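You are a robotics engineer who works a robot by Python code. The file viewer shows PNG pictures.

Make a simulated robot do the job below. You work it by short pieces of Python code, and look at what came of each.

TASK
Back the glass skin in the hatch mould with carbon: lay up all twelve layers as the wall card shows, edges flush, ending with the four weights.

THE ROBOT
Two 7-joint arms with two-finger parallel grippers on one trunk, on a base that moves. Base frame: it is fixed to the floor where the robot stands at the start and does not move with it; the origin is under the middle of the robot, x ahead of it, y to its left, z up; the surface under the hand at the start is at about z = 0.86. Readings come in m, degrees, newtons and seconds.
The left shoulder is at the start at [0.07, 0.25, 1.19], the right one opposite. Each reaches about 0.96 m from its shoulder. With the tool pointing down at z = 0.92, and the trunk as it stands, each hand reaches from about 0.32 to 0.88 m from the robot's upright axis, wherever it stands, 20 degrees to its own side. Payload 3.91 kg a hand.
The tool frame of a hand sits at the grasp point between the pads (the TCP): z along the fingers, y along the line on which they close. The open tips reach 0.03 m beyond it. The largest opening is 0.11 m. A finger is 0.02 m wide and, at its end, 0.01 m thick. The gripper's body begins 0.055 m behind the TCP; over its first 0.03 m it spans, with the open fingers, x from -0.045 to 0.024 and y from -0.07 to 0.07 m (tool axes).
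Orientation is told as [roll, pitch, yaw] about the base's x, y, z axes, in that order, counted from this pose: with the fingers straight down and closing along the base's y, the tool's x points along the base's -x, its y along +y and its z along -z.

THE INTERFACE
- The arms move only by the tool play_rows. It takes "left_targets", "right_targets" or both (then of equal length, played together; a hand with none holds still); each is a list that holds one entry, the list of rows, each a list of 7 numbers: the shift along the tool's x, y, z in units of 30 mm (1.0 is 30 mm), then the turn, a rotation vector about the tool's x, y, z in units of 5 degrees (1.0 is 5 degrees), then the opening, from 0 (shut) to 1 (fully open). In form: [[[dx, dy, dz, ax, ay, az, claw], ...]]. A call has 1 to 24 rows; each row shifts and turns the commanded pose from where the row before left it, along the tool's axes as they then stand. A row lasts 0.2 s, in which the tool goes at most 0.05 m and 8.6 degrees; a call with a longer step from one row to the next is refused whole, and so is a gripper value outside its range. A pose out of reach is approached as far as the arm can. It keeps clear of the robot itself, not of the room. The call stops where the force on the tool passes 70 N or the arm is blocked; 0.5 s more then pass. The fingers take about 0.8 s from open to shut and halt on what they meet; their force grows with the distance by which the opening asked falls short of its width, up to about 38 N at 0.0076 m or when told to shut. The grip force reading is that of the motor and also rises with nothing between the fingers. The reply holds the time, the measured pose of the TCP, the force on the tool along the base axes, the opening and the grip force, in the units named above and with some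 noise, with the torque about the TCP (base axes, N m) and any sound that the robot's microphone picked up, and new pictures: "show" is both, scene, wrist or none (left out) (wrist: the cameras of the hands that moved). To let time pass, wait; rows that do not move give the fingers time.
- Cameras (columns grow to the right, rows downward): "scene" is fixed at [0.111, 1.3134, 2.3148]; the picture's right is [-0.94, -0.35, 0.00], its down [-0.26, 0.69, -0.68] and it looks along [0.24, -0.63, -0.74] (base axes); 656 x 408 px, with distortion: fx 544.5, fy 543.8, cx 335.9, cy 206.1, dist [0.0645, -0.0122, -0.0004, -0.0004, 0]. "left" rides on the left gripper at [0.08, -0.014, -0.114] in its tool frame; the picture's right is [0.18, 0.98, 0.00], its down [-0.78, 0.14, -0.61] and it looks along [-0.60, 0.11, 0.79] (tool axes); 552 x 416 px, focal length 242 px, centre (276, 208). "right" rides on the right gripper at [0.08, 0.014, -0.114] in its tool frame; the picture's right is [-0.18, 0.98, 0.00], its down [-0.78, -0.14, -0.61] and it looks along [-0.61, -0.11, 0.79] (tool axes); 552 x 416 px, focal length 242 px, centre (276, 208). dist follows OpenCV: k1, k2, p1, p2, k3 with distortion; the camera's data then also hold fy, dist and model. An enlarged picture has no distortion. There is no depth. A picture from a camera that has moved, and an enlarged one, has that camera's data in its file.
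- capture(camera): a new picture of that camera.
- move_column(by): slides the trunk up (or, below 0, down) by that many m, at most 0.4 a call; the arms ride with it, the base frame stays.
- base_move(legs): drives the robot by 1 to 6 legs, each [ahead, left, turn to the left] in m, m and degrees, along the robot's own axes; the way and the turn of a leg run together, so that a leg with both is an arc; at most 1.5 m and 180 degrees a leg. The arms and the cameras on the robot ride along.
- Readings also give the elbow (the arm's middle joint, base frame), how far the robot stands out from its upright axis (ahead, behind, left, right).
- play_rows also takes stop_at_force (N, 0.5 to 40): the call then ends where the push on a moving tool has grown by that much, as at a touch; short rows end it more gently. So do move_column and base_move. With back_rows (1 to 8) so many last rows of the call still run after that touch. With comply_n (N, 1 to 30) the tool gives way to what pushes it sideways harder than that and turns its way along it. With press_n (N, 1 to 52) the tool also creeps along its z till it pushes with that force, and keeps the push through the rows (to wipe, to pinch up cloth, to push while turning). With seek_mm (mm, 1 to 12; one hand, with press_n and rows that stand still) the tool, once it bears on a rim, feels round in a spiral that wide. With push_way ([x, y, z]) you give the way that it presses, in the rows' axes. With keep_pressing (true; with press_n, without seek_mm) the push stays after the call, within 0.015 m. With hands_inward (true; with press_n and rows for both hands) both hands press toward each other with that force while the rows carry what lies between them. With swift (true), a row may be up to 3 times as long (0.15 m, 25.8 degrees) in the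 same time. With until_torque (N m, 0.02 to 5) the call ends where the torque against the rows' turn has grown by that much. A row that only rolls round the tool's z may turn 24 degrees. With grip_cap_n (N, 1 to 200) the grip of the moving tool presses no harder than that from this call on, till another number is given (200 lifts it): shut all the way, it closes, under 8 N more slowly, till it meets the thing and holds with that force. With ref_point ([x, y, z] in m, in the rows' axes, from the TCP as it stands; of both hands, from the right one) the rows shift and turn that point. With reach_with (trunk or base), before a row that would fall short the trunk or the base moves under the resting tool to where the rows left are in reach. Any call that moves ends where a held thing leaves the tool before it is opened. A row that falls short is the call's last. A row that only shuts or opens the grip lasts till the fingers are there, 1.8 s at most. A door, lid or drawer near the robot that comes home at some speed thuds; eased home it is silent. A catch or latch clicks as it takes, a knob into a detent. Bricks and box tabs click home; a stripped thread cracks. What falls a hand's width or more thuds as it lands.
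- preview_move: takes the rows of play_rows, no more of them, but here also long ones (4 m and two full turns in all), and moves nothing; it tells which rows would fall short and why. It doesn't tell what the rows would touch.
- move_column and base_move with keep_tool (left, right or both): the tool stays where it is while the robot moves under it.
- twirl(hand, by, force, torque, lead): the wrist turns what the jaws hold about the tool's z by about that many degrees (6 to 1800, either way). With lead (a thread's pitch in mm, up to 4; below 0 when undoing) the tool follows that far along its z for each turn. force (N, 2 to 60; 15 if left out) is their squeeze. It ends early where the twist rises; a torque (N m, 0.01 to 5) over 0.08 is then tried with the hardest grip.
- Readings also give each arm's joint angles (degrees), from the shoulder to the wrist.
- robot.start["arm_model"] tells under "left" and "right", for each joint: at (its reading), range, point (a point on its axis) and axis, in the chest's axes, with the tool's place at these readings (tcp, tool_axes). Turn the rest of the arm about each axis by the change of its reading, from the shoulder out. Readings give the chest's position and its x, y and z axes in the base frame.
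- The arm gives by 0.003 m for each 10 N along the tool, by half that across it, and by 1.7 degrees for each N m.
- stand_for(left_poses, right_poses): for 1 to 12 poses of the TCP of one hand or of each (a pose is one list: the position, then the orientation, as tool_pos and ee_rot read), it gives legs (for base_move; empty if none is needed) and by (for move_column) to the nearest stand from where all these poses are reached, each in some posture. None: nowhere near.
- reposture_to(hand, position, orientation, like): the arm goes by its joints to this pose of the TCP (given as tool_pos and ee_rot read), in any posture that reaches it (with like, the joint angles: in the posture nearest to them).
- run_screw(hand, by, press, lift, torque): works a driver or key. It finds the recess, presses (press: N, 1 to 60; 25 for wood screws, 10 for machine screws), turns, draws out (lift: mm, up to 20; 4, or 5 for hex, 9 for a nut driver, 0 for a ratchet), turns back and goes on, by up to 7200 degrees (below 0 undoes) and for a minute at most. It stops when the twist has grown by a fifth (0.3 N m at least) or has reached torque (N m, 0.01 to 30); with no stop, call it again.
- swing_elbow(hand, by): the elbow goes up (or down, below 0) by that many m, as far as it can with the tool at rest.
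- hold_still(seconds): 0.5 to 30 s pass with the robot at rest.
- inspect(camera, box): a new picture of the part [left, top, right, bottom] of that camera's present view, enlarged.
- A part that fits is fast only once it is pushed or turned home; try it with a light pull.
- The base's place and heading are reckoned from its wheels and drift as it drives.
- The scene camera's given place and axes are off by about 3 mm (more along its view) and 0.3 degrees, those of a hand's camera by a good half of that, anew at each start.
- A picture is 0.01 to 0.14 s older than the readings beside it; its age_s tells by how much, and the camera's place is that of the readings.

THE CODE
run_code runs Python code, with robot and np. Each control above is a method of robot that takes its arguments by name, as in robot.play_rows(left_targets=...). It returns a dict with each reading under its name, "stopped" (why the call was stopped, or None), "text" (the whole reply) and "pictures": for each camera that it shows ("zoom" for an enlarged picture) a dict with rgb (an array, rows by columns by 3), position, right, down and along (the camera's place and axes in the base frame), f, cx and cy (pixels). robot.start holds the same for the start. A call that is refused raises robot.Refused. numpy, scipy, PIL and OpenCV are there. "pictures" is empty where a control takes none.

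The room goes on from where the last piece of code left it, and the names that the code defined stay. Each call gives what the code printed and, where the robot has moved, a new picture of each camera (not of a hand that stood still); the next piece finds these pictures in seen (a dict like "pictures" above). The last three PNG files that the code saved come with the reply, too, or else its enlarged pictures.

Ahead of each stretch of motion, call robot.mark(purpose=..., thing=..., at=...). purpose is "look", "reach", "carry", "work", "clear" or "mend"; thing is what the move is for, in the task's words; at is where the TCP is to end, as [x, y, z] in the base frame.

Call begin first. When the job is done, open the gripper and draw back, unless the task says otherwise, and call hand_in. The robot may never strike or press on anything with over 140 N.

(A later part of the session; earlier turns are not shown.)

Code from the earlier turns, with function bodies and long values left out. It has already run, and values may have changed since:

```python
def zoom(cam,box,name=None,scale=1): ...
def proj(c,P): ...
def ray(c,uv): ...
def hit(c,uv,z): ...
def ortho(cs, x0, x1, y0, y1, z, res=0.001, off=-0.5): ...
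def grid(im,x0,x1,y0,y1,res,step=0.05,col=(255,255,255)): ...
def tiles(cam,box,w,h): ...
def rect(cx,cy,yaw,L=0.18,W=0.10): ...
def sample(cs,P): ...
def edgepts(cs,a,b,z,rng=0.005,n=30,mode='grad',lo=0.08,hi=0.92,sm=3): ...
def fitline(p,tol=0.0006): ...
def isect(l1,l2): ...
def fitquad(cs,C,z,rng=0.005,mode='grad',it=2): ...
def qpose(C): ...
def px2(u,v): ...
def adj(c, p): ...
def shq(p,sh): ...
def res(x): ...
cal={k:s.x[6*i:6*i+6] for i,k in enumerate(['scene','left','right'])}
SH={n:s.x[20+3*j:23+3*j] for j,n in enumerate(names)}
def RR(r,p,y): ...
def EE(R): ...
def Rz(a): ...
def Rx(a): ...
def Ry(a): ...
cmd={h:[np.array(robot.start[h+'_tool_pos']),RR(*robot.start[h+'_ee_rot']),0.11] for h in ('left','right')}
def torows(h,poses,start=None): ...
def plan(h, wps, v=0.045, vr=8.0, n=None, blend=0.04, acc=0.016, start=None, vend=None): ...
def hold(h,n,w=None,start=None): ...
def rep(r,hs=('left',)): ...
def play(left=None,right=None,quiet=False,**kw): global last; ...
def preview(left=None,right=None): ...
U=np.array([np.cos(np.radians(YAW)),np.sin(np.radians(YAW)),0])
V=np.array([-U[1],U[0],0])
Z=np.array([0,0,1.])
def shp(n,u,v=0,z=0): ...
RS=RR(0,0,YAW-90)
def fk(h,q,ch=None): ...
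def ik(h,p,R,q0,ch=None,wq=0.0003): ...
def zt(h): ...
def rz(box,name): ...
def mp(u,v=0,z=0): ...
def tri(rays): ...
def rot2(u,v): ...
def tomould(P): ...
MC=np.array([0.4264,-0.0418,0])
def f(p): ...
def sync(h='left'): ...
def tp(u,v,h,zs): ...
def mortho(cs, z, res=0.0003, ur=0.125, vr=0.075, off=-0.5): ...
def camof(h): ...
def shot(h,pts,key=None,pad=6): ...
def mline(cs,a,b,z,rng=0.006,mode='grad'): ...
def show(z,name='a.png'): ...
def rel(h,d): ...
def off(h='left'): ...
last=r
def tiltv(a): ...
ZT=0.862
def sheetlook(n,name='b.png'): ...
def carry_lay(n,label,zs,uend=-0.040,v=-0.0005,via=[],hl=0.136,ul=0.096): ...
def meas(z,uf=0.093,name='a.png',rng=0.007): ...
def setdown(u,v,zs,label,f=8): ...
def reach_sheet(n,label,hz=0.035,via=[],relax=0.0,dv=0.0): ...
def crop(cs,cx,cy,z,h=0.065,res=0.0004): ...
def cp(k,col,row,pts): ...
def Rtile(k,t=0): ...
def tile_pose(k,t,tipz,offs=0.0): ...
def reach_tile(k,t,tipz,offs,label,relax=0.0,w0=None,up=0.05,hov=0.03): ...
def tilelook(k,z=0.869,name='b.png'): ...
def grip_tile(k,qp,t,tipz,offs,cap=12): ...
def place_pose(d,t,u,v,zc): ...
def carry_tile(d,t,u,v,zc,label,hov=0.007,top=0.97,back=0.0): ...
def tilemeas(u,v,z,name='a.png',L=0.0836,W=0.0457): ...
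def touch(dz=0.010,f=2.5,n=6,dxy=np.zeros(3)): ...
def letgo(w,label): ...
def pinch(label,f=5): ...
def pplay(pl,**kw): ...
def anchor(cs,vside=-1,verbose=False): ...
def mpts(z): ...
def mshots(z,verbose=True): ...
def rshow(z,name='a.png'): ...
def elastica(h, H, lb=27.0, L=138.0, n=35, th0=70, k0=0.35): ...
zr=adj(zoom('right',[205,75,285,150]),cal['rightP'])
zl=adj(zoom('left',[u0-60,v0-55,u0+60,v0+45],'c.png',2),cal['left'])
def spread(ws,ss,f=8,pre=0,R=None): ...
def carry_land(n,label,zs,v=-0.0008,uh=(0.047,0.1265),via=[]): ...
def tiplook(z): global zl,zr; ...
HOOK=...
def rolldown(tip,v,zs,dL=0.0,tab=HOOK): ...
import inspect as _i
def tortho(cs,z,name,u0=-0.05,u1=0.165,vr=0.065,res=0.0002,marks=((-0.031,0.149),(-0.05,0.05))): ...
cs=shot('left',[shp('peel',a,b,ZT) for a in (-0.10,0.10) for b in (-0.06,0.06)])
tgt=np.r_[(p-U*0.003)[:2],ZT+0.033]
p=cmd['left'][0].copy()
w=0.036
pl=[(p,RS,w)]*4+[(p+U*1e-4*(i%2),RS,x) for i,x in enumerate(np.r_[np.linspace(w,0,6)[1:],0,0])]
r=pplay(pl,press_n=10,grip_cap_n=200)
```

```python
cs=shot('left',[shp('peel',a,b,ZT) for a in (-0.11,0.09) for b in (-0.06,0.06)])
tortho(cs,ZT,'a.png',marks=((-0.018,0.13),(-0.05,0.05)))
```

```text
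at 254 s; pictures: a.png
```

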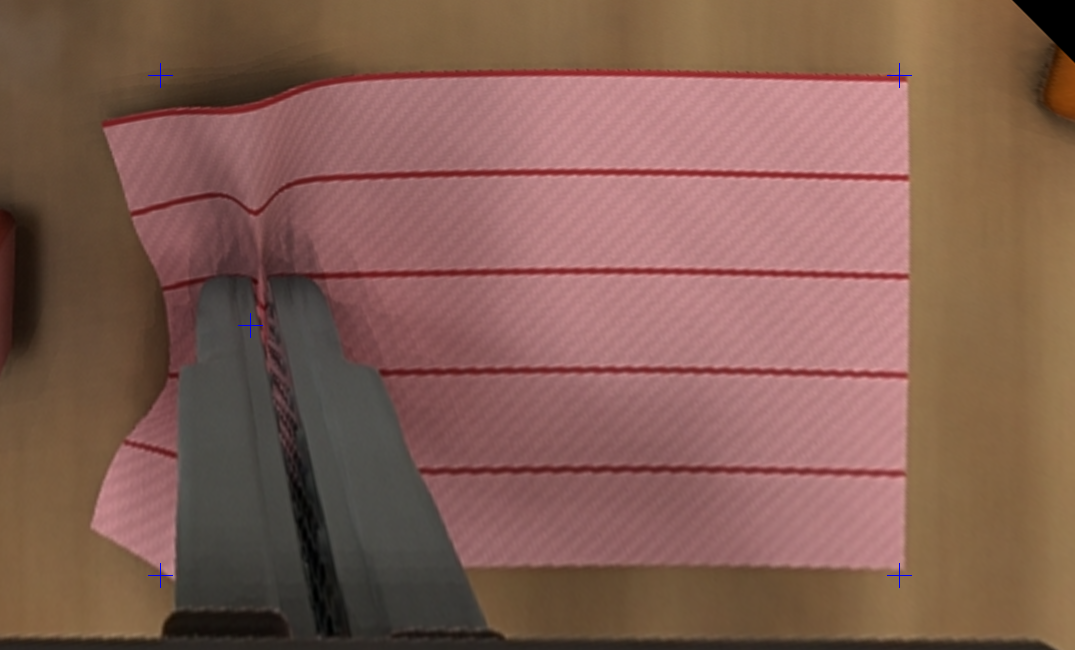

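```python
def carry_a(n,label,zs,k=1.0,v=-0.0005,via=[],lift=True):
    robot.mark(purpose='carry',thing=label,at=tp(-0.044,v,0.001,zs).tolist())
    p=cmd['left'][0].copy()
    pre=[(p+Z*dz,RS,0.0) for dz in (0.0012,0.003,0.006)] if lift else []
    ztop=zs+0.03+0.152*k
    a=pre+plan('left',[(np.r_[(p+U*0.054)[:2],ztop+0.003],RS,0)]+via+[(tp(0.094,v,0.146*k,zs),RS,0)],v=0.038,acc=0.010,blend=0.05,vend=0.006,start=pre[-1] if pre else None)
    return play(left=a)
def carry_b(zs,k=1.0,v=-0.0005,uh=(0.045,0.1263),dh=0.0,du=0.0):
    o=off()*0.8
    wp=[(0.091+du,v,0.1305*k+dh),(0.070+du,v,0.1295*k+dh),(0.092-(0.092-uh[0])*k,v,uh[1]*k)]
    b=plan('left',[(tp(*x,zs)+o,RS,0) for x in wp],v=0.011,acc=0.006,blend=0.005,vend=0.004)
    r=play(left=b);print('TCP',tomould(np.array(last['left_tool_pos'])))
    return r
ZS=0.9073;K=131.5/137.1
r=carry_a('peel','peel fabric (pink), layer 8',ZS,K)
tiplook(ZS+0.0005)
rz([170,20,400,195],'a.png')
```

```text
left t 258.7 pos [ 0.5199 -0.0469  1.0783] err [-0.3  1.   1. ] rot [-0.2, 0.1, -93.8] F [0.0, 0.9, -0.6] T [-0.02, -0.02, -0.03] w 0.0022 g 30.0 stop None
   ["left joints allow a turn about the tool's z of: [160.0, -180.0]"]
anchor [array([-130.9, -131.2,    1. ]), array([132.2, 135.6,   0.6])] [60.1 60.2  1. ] -1.1 0.2
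anchor [array([-129.6, -129.3,    1. ]), array([130. , 130.2,   0.9])] [-57.  -57.3   0.9] 0.3 2.9
at 259 s; pictures: scene, left, b.png, c.png, a.png
```

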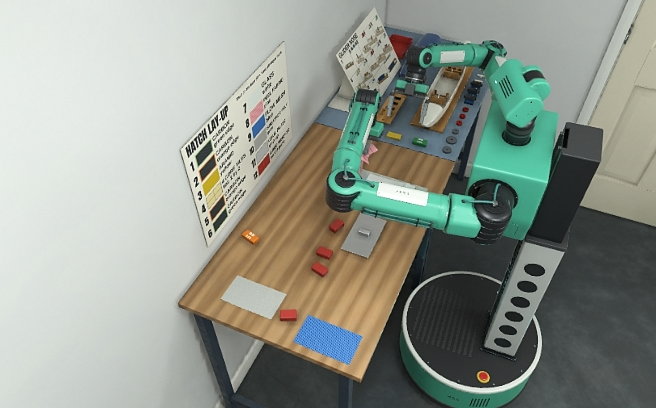

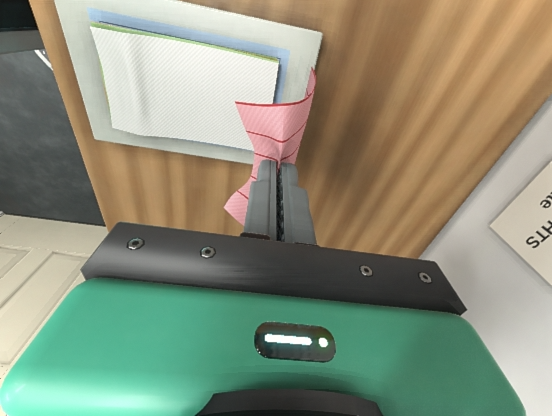

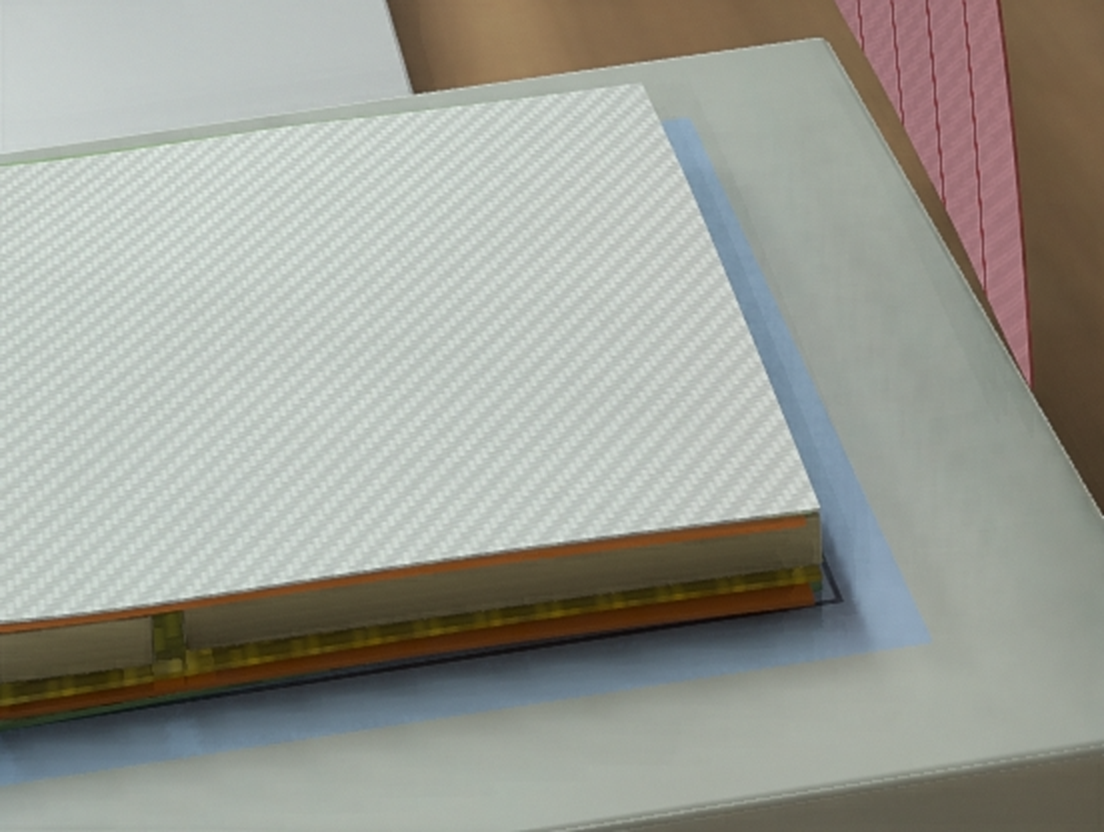

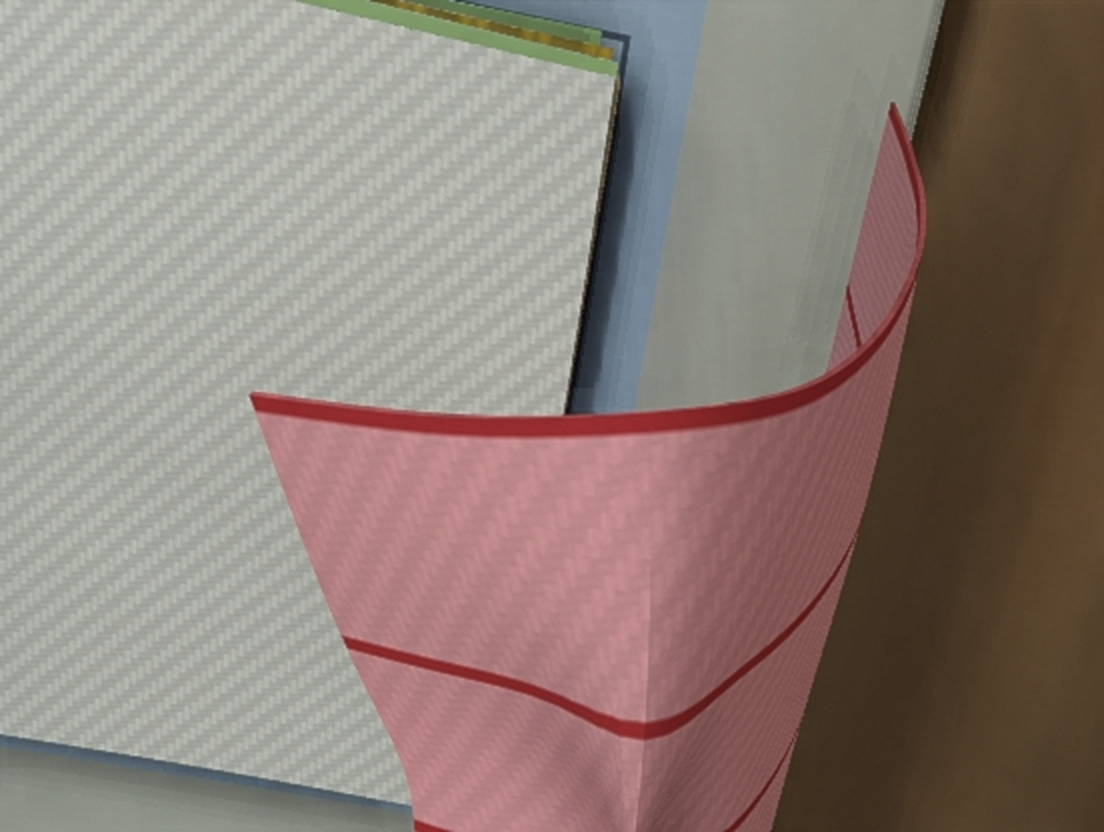

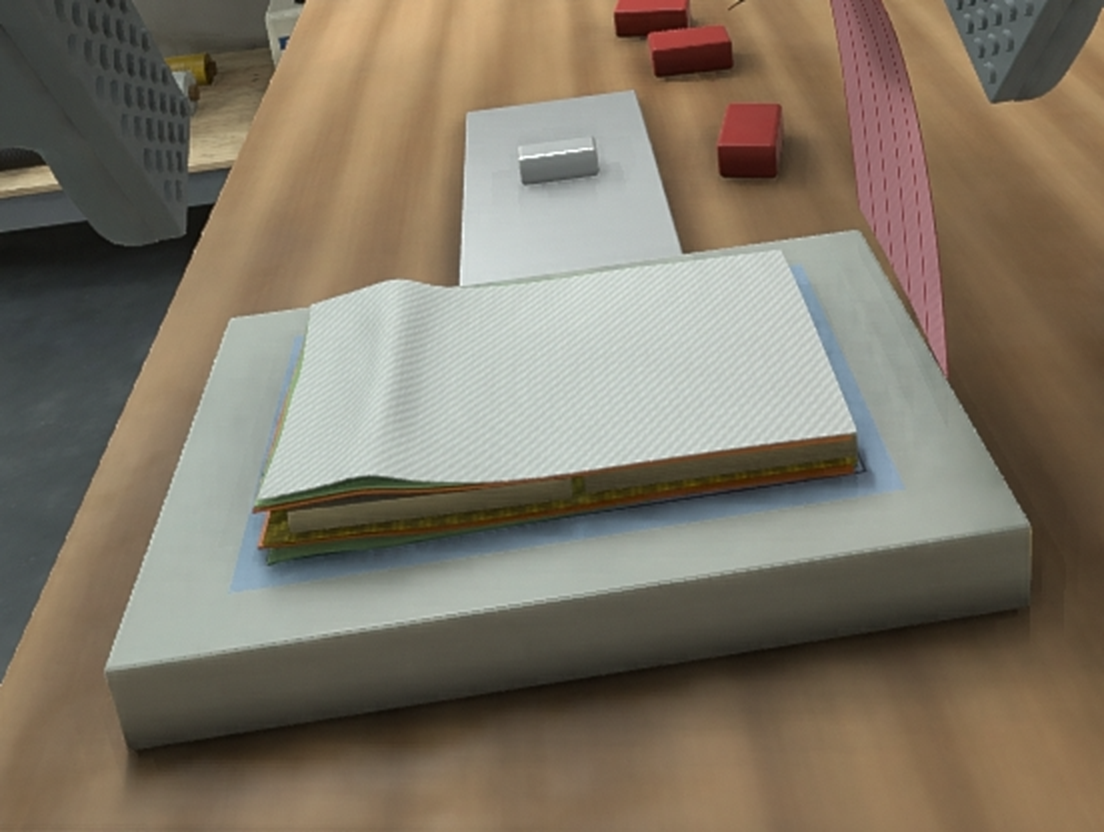

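```python
zr2=adj(zoom('right',[170,20,400,195]),cal['rightP']);zr2['position']=zr['position'];print(zr2['rgb'].shape,zl['rgb'].shape)
```

```text
(416, 552, 3) (416, 552, 3)
at 259 s; pictures: 628_zoom.png
```

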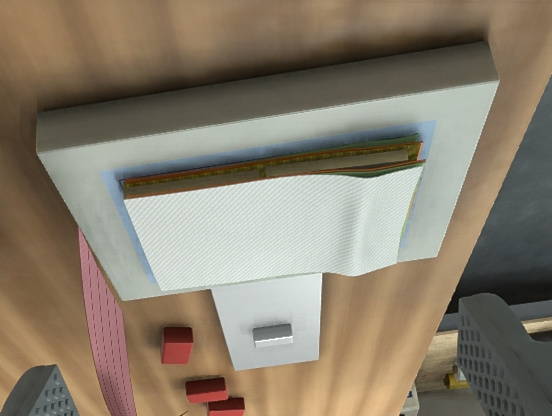

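```python
def up2(uv): return (552-uv[0]/2,416-uv[1]/2)
P,e=tri([(zl,(892/2,103/2)),(zr2,up2((860,207)))]);print(tomould(P),e)
# -v corner: intersect with the plane v=-0.05
def hitv(c,uv,v):
    d=ray(c,uv);t=(v-(c['position']-MC)@V)/(d@V);return c['position']+t*d
print(tomould(hitv(zr2,up2((946,375)),-0.0495)),tomould(hitv(zr2,up2((860,207)),0.0495)))
P,e=tri([(zl,(617/2,76/2)),(zr2,up2((781,251)))]);print('glass corner',tomould(P),e)
print('TCP',tomould(np.array(last['left_tool_pos'])))
for uv in [(946,375),(942,290),(935,210),(922,130),(903,50),(885,0)]: print(tomould(hitv(zr2,up2(uv),-0.0495)))
```

```text
[0.1223 0.0523 0.9176] [np.float64(0.6), np.float64(0.6)]
[ 0.1171 -0.0495  0.9201] [0.1221 0.0495 0.9193]
glass corner [0.0897 0.0481 0.906 ] [np.float64(0.4), np.float64(0.4)]
TCP [0.0936 0.0005 1.0783]
[ 0.1171 -0.0495  0.9201]
[ 0.1163 -0.0495  0.95  ]
[ 0.1147 -0.0495  0.9769]
[ 0.1114 -0.0495  1.0028]
[ 0.1065 -0.0495  1.0278]
[ 0.102  -0.0495  1.043 ]
at 259 s; pictures: none, as the robot has not moved
```

```python
from scipy.optimize import minimize,least_squares
def strip(L,Lg,th0,h=None,Fx=0.0,th=None,N=40,x0=0.002):
    # th measured from straight down toward +u ; energy in units of w ; Fx in units of w*m (pull on tip toward +u)
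    ds=L/N;B=Lg**3
    def E(t):
        x=x0+np.cumsum(np.sin(t))*ds;z=-np.cumsum(np.cos(t))*ds
        d=np.diff(np.r_[th0,t]);wgt=np.r_[2,np.ones(N-1)]
        e=0.5*B*np.sum(wgt*d*d)/ds+ds*np.sum(z)-0.5*ds*z[-1]-Fx*x[-1]
        gz=np.full(N,ds);gz[-1]*=0.5
        if h is not None:
            pen=np.maximum(0,-h-z);e+=0.5*200*np.sum(pen**2);gz=gz-200*pen
        Gz=np.cumsum(gz[::-1])[::-1]
        g=Gz*np.sin(t)*ds-Fx*np.cos(t)*ds
        gd=B*wgt*d/ds;g=g+gd;g[:-1]-=gd[1:]
        return e*1e4,g*1e4
    t=np.linspace(th0,0.1,N) if th is None else th
    r=minimize(E,t,jac=True,method='L-BFGS-B',options=dict(maxiter=5000,ftol=1e-14,gtol=1e-9));t=r.x
    return np.r_[x0,x0+np.cumsum(np.sin(t))*ds],np.r_[0,-np.cumsum(np.cos(t))*ds],t
for th0 in (0.6,0.9,1.2,1.57):
    for Lg in (0.02,0.03,0.04,0.05):
        x,z,t=strip(0.133,Lg,th0);print(th0,Lg,np.round([x[-1]*1000,z[-1]*1000,np.degrees(t[-1]),np.interp(0.045,-z,x)*1000,np.interp(0.02,-z,x)*1000],1))
```

```text
0.6 0.02 [   6.7 -132.3    0.     6.7    6.3]
0.6 0.03 [  11.5 -131.7    0.2   10.6    8.6]
0.6 0.04 [  18.3 -130.8    1.8   14.3   10.3]
0.6 0.05 [  27.  -129.5    5.2   17.6   11.5]
0.9 0.02 [   9.  -131.5    0.     8.9    8.4]
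0.9 0.03 [  16.  -130.     0.3   14.8   12. ]
0.9 0.04 [  26.1 -128.1    2.7   20.5   14.8]
0.9 0.05 [  39.  -125.1    7.9   25.7   17. ]
1.2 0.02 [  11.1 -130.3    0.    11.1   10.4]
1.2 0.03 [  20.2 -127.8    0.4   18.7   15.5]
1.2 0.04 [  33.5 -124.3    3.6   26.5   19.7]
1.2 0.05 [  50.4 -119.1   10.7   34.2   23.4]
1.57 0.02 [  13.5 -128.5    0.    13.4   12.7]
1.57 0.03 [  24.9 -124.2    0.6   23.2   19.6]
1.57 0.04 [  41.8 -118.3    4.8   33.8   26.2]
1.57 0.05 [  63.4 -109.4   14.4   45.1   32.7]
at 259 s; pictures: none, as the robot has not moved
```

```python
def table(L,Lg,th0,hs,mu=0.0):
    out=[];t=np.linspace(th0,1.57,40)
    for h in hs[::-1]:
        Fx=0
        for it in range(4):
            x,z,t=strip(L,Lg,th0,h,Fx,t)
            N_=200*np.sum(np.maximum(0,-h-z[1:]));Fx=mu*N_
        out.append((h,x[-1],np.degrees(t[-1]),N_))
    return np.array(out[::-1])
hs=[0.126,0.122,0.118,0.11,0.1,0.085,0.07,0.045,0.027,0.02,0.012,0.003]
np.set_printoptions(precision=4,suppress=True)
for L,Lg in ((0.1375,0.027),(0.1325,0.042)):
    for mu in (0,0.3):
        T=table(L,Lg,0.8,hs,mu);print(L,Lg,mu,[(round(a*1000),round(b*1000,1),round(c)) for a,b,c,d in T])
print([(h,round(D+0.002-0.0026,4)) for h,D in HOOK])
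```

```text
0.1375 0.027 0 [(126, np.float64(45.6), 46), (122, np.float64(51.5), 56), (118, np.float64(56.2), 64), (110, np.float64(63.6), 78), (100, np.float64(71.5), 90), (85, np.float64(86.6), 90), (70, np.float64(100.8), 90), (45, np.float64(120.6), 90), (27, np.float64(130.8), 90), (20, np.float64(133.7), 90), (12, np.float64(136.4), 90), (3, np.float64(138.7), 90)]
0.1375 0.027 0.3 [(126, np.float64(49.5), 42), (122, np.float64(55.8), 52), (118, np.float64(61.0), 59), (110, np.float64(69.3), 73), (100, np.float64(77.2), 87), (85, np.float64(91.3), 90), (70, np.float64(104.6), 90), (45, np.float64(122.3), 90), (27, np.float64(131.5), 90), (20, np.float64(134.1), 90), (12, np.float64(136.6), 90), (3, np.float64(138.8), 90)]
0.1325 0.042 0 [(126, np.float64(37.6), 12), (122, np.float64(51.2), 24), (118, np.float64(60.3), 33), (110, np.float64(73.3), 47), (100, np.float64(84.8), 60), (85, np.float64(96.8), 76), (70, np.float64(105.3), 89), (45, np.float64(119.5), 90), (27, np.float64(127.1), 90), (20, np.float64(129.4), 90), (12, np.float64(131.6), 90), (3, np.float64(133.6), 90)]
0.1325 0.042 0.3 [(126, np.float64(41.9), 16), (122, np.float64(51.6), 24), (118, np.float64(60.6), 32), (110, np.float64(73.9), 45), (100, np.float64(85.7), 58), (85, np.float64(98.2), 74), (70, np.float64(106.8), 87), (45, np.float64(120.1), 90), (27, np.float64(127.3), 90), (20, np.float64(129.5), 90), (12, np.float64(131.6), 90), (3, np.float64(133.7), 90)]
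[(0.118, 0.0594), (0.1, 0.0754), (0.07, 0.0974), (0.045, 0.1164), (0.027, 0.1284), (0.02, 0.1317), (0.012, 0.1349), (0.003, 0.1371)]
at 259 s; pictures: none, as the robot has not moved
```

```python
def go(wp,zs,v=-0.0005,vel=0.012,k=0.8,**kw):
    o=off()*k
    b=plan('left',[(tp(u,v,h,zs)+o,RS,0) for u,h in wp],v=vel,acc=0.006,blend=0.006,vend=0.004)
    r=play(left=b,**kw);print('TCP',tomould(np.array(last['left_tool_pos'])))
    return r
r=go([(0.080,0.1255),(0.060,0.1245),(0.040,0.1215)],ZS,v=-0.0008)
tiplook(ZS+0.0005)
rz([170,20,400,195],'a.png')
```

```text
left t 261.0 pos [ 0.4667 -0.0441  1.0571] err [ 0.2  1.7 -0.9] rot [-0.2, 0.1, -93.8] F [0.3, 0.2, -0.4] T [0.01, -0.04, 0.0] w 0.0022 g 30.3 stop None
   ["left joints allow a turn about the tool's z of: [170.0, -170.0]"]
TCP [0.0404 0.0001 1.0571]
anchor [array([-129.8, -130. ,    1. ]), array([129.6, 129.5,   1. ])] [59.8 60.   1. ] -0.2 -0.1
anchor [array([-129.6, -129.2,    1. ]), array([130.2, 130.5,   1. ])] [-57.  -57.3   0.8] 0.5 2.9
at 261 s; pictures: scene, left, b.png, c.png, a.png
```

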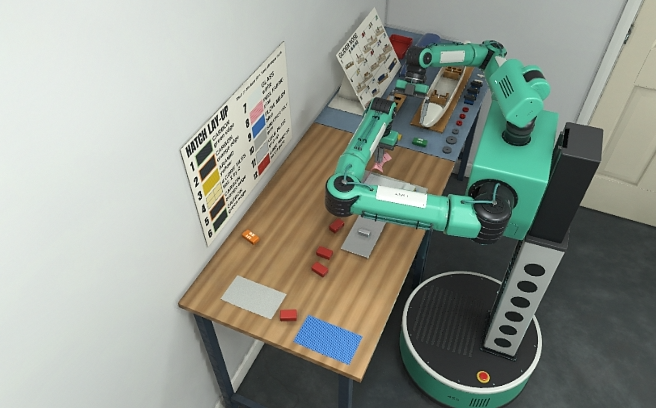

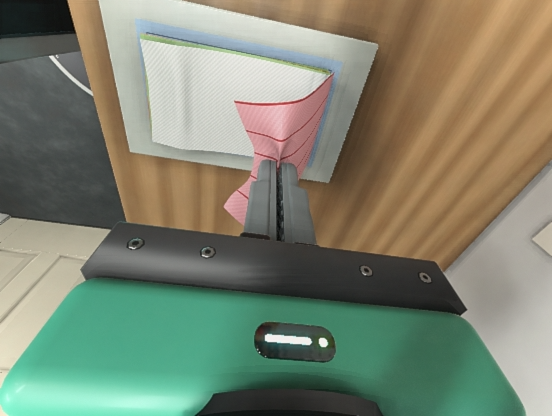

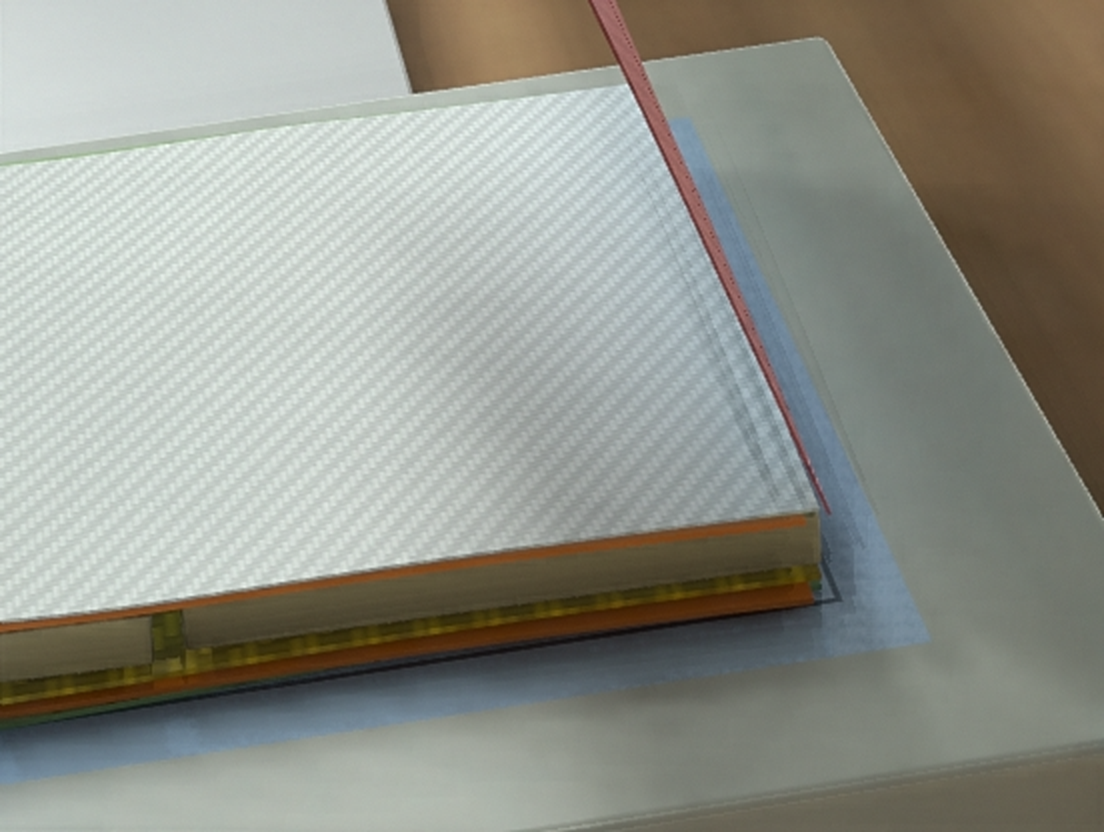

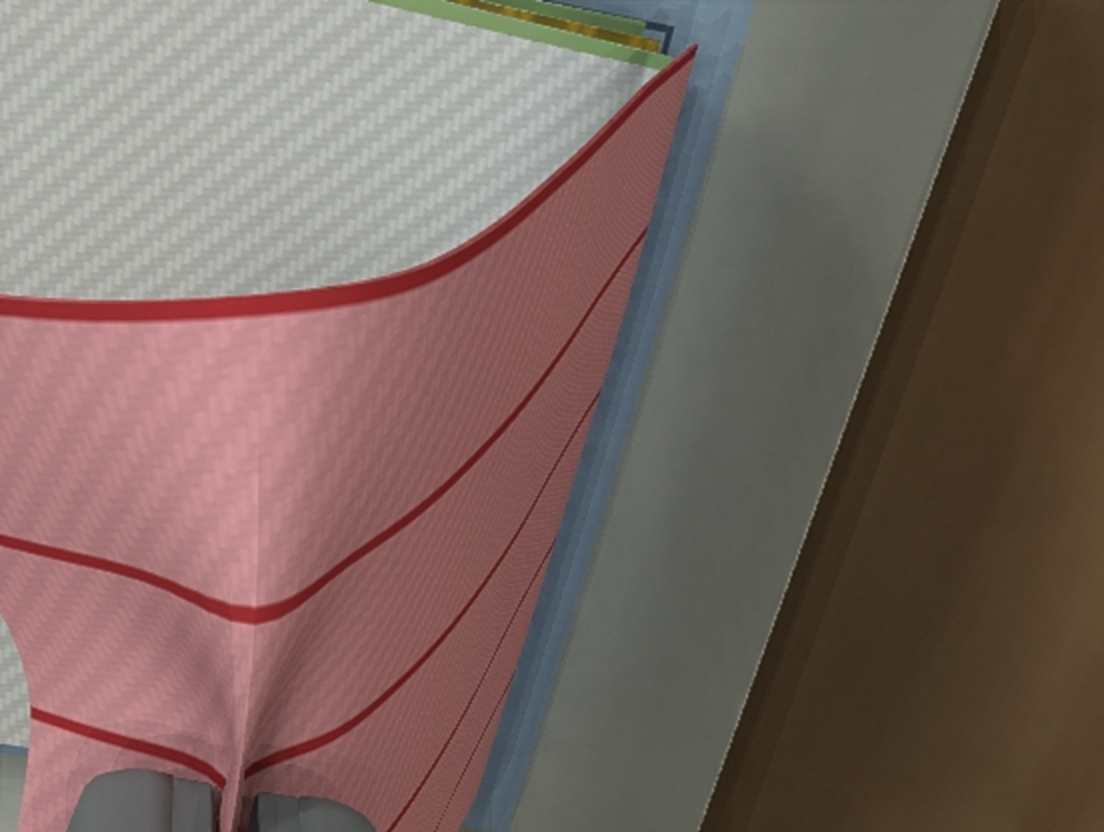

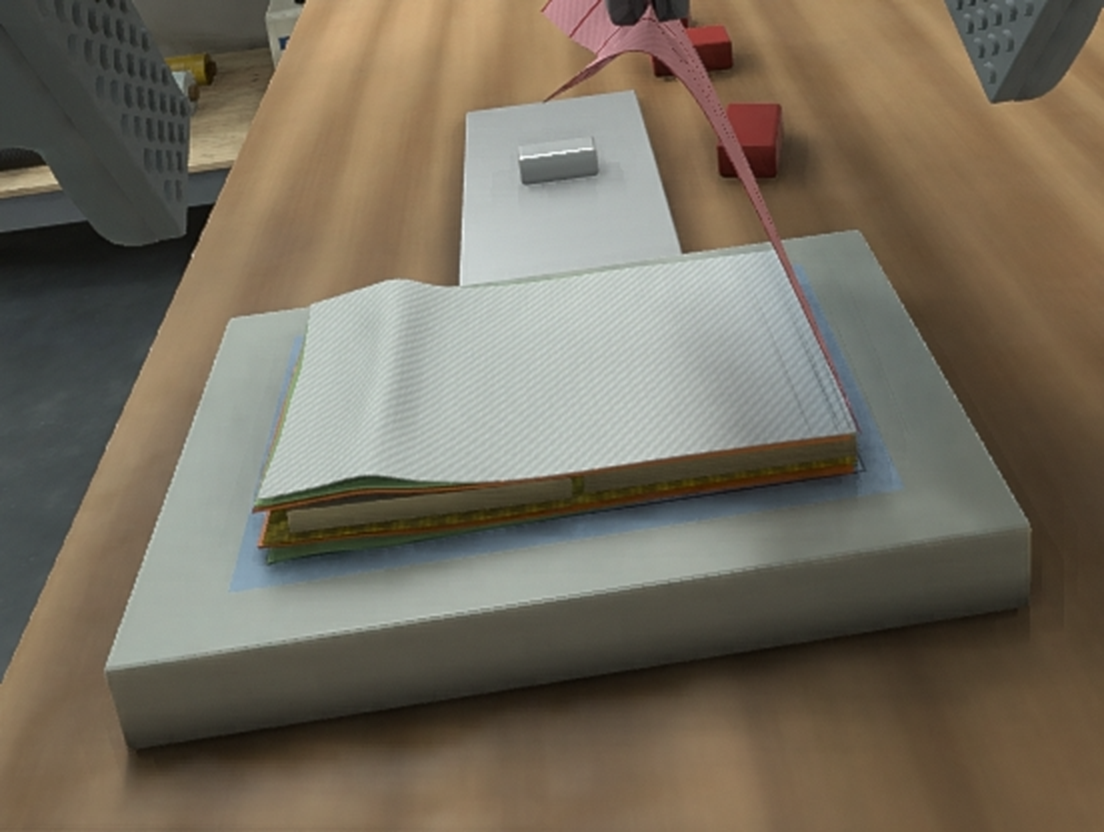

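```python
PT=[(0.118,0.060),(0.11,0.073),(0.1,0.0848),(0.085,0.0968),(0.07,0.1055),(0.045,0.1188),(0.027,0.126),(0.02,0.1282),(0.012,0.1303),(0.003,0.1318)]
r=go([(0.091-D,h) for h,D in PT[:6]],ZS,v=-0.0012,vel=0.018,k=0.5)
meas(ZS+0.0005,0.092,name='b.png')
rz([170,20,400,195],'a.png')
```

```text
left t 263.1 pos [ 0.3986 -0.0417  0.9832] err [0.1 0.5 0.4] rot [-0.2, 0.1, -93.8] F [-0.3, -0.4, -0.3] T [-0.02, 0.01, 0.02] w 0.0022 g 29.7 stop None
   ["left joints allow a turn about the tool's z of: [180.0, -160.0]"]
TCP [-0.0278 -0.0016  0.9832]
anchor [array([-129.7, -129.8,    1. ]), array([127.9, 127.9,   1. ])] [60.1 60.4  1. ] -0.9 0.2
anchor [array([-129.6, -129.2,    1. ]), array([129.8, 130.2,   1. ])] [-57.1 -57.5   0.9] 0.3 2.7
TCP [-0.0278 -0.0016  0.9832]
far [96.8 96.7  1. ] left [46.9 49.6  0.7] right [-58.4 -47.3   0.5]
far [97.5 97.3  1. ] left [53.1 52.7  0.3] right [-52.8 -53.2   0.8]
at 263 s; pictures: scene, left, b.png, a.png
```

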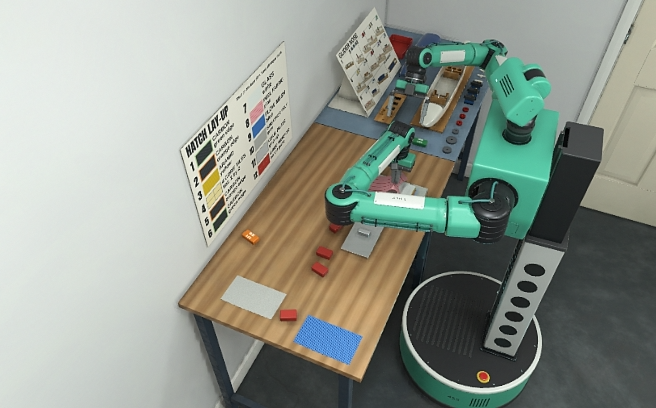

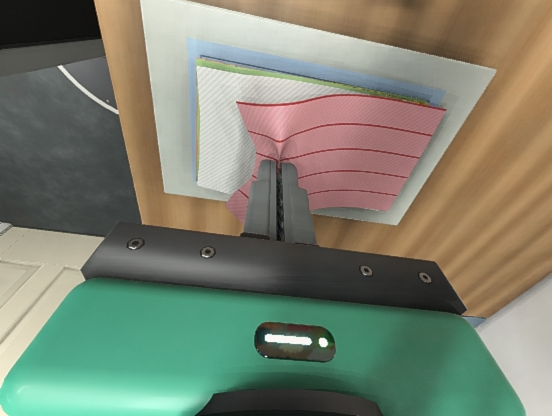

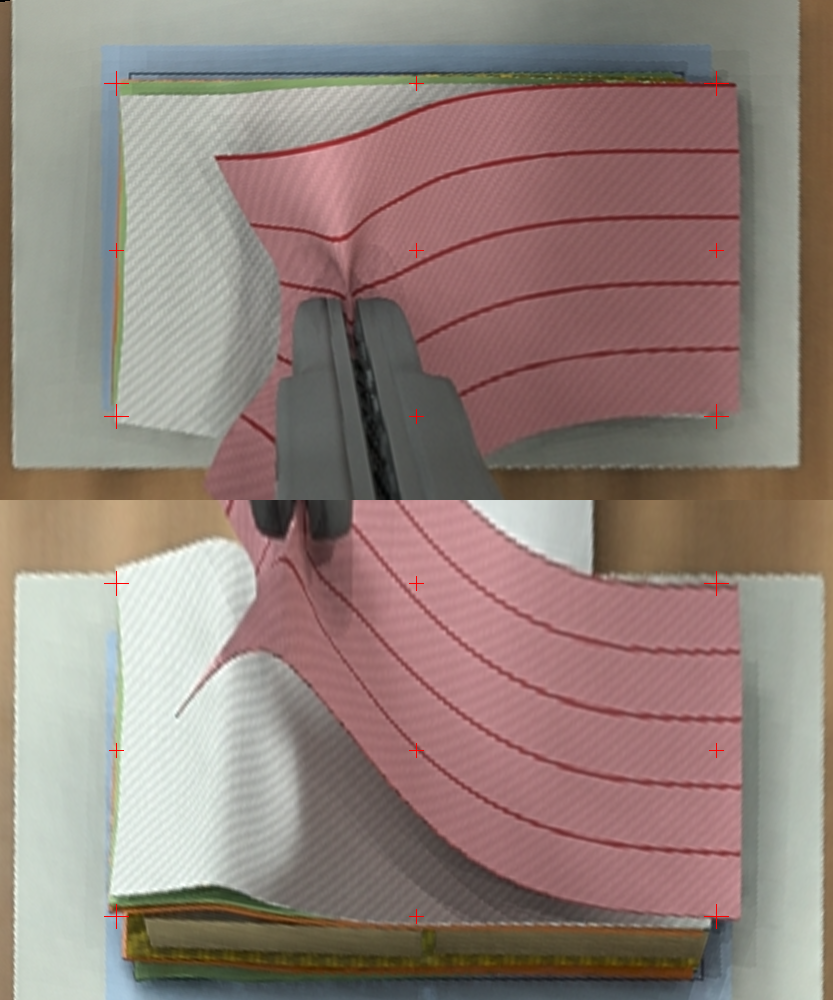

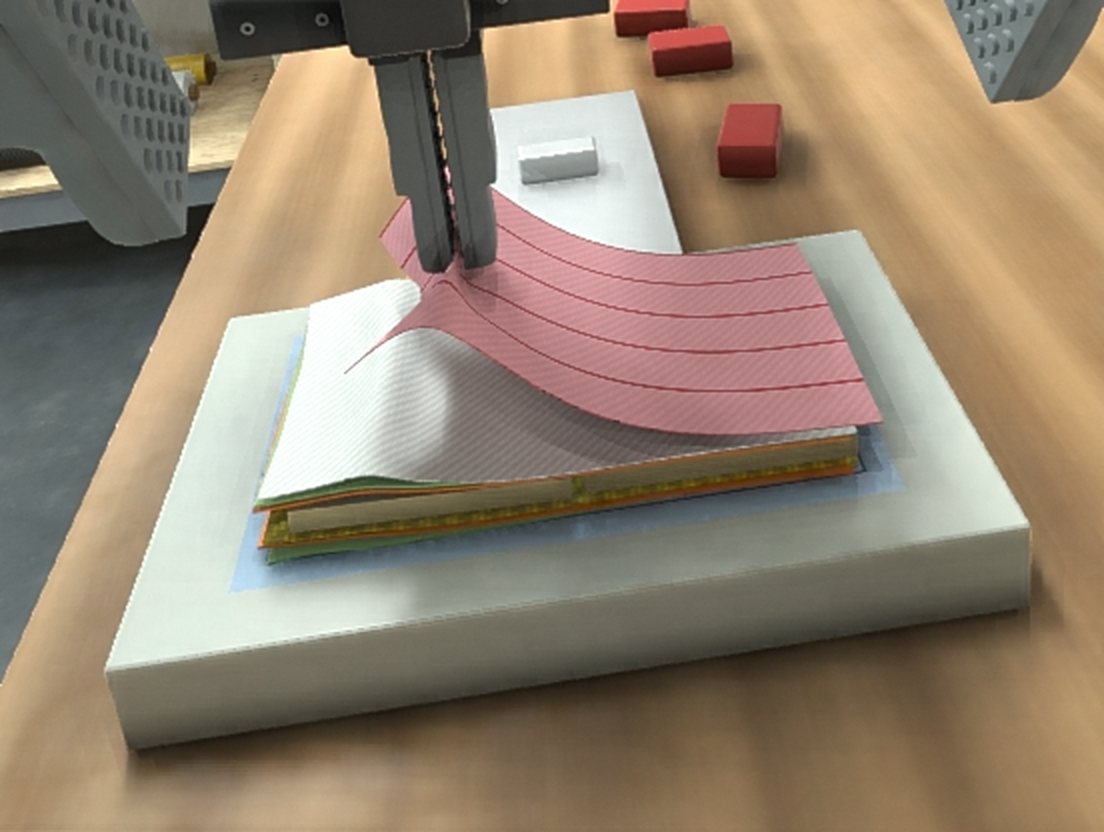

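```python
r=go([(-0.0355,0.045),(-0.0415,0.027)],ZS,v=-0.0012,vel=0.007,k=0.5)
meas(ZS+0.001,0.092,name='b.png')
rz([200,60,380,195],'a.png')
```

```text
left t 264.7 pos [ 0.3842 -0.0401  0.9643] err [-0.6  0.7  0.2] rot [-0.1, 0.1, -93.8] F [-0.1, -0.1, -0.5] T [0.02, 0.02, -0.02] w 0.0022 g 30.0 stop None
   ["left joints allow a turn about the tool's z of: [180.0, -160.0]"]
TCP [-0.0422 -0.0008  0.9643]
anchor [array([-129. , -129.2,    1. ]), array([129.2, 129.2,   1. ])] [59.5 59.6  1. ] 0.0 -0.5
anchor [array([-129.6, -129.2,    1. ]), array([129.8, 130. ,   1. ])] [-57.2 -57.4   1. ] 0.3 2.7
TCP [-0.0422 -0.0008  0.9643]
far [89. 90.  1.] left [49.6 48.8  0.9] right [-49.3 -50.1   0.8]
far [89.7 90.4  1. ] left [52.  48.8  0.4] right [-52.9 -53.6   0.9]
at 265 s; pictures: scene, left, b.png, a.png
```

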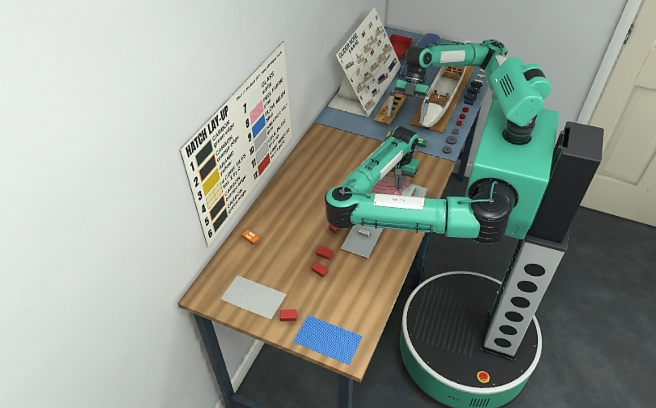

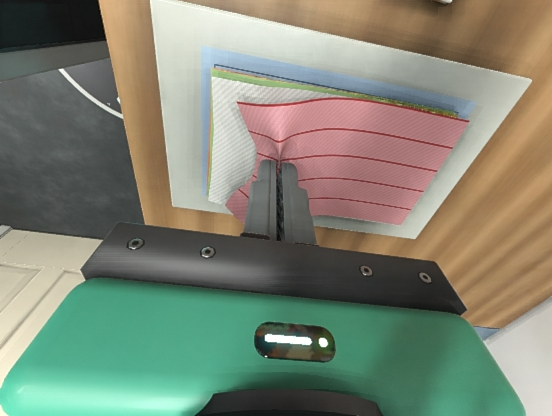

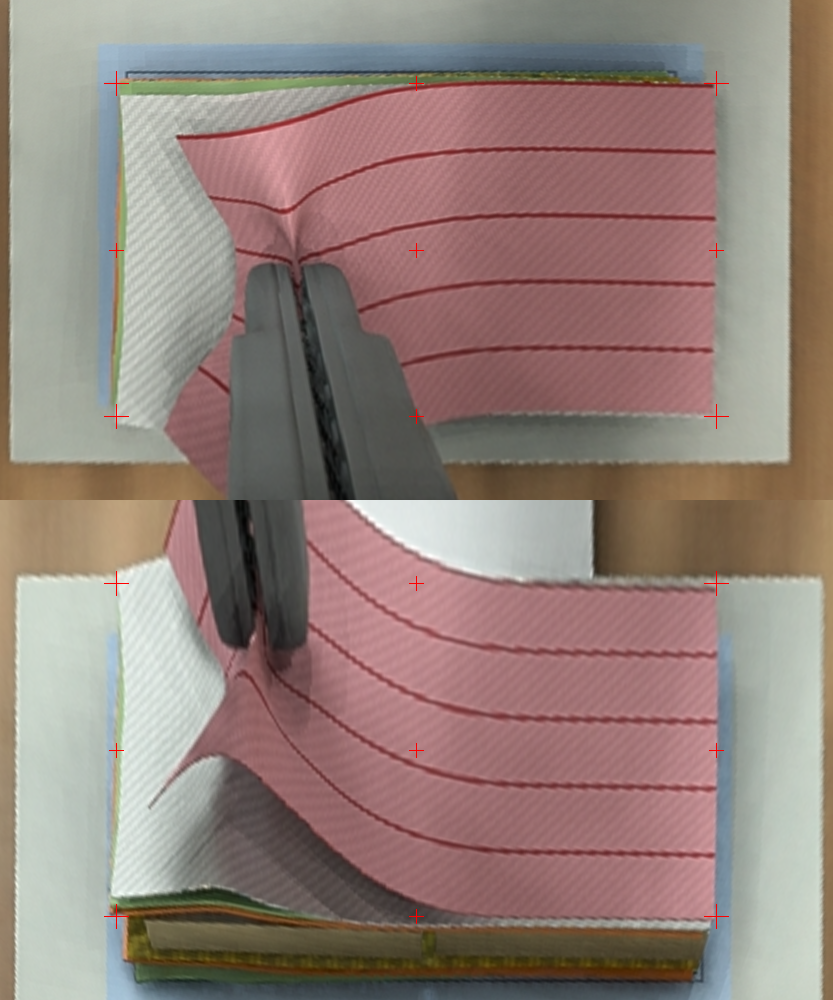

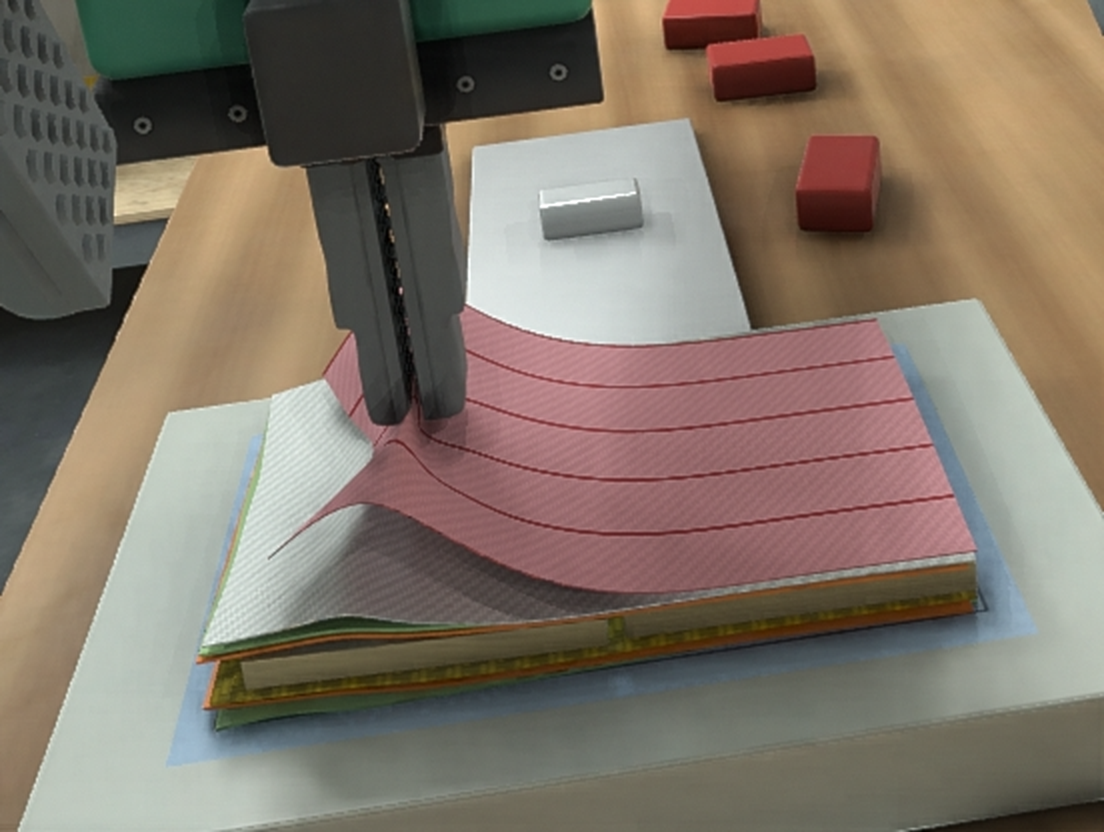

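```python
r=go([(-0.0436,0.019),(-0.0438,0.012),(-0.0425,0.003)],ZS,v=-0.0014,vel=0.007,k=0.7)
meas(ZS+0.001,0.092,name='b.png')
rz([200,60,380,195],'a.png')
```

```text
left t 266.0 pos [ 0.3835 -0.0405  0.9406] err [-0.8  0.6  0.5] rot [-0.2, 0.1, -93.8] F [0.5, -0.5, 0.0] T [0.01, -0.02, 0.01] w 0.0022 g 29.9 stop None
   ["left joints allow a turn about the tool's z of: [180.0, -160.0]"]
TCP [-0.0429 -0.0013  0.9406]
anchor [array([-130.6, -130.6,    1. ]), array([125.9, 126.2,   1. ])] [59.5 59.7  1. ] -2.3 -0.4
anchor [array([-129.6, -129.2,    1. ]), array([129.8, 129.9,   1. ])] [-57.2 -57.4   1. ] 0.2 2.7
TCP [-0.0429 -0.0013  0.9406]
far [92.5 93.1  1. ] left [49.5 48.8  1. ] right [-48.5 -48.    0.9]
far [93.8 94.2  1. ] left [49.5 52.6  0.7] right [-52.9 -53.4   1. ]
at 266 s; pictures: scene, left, b.png, a.png
```

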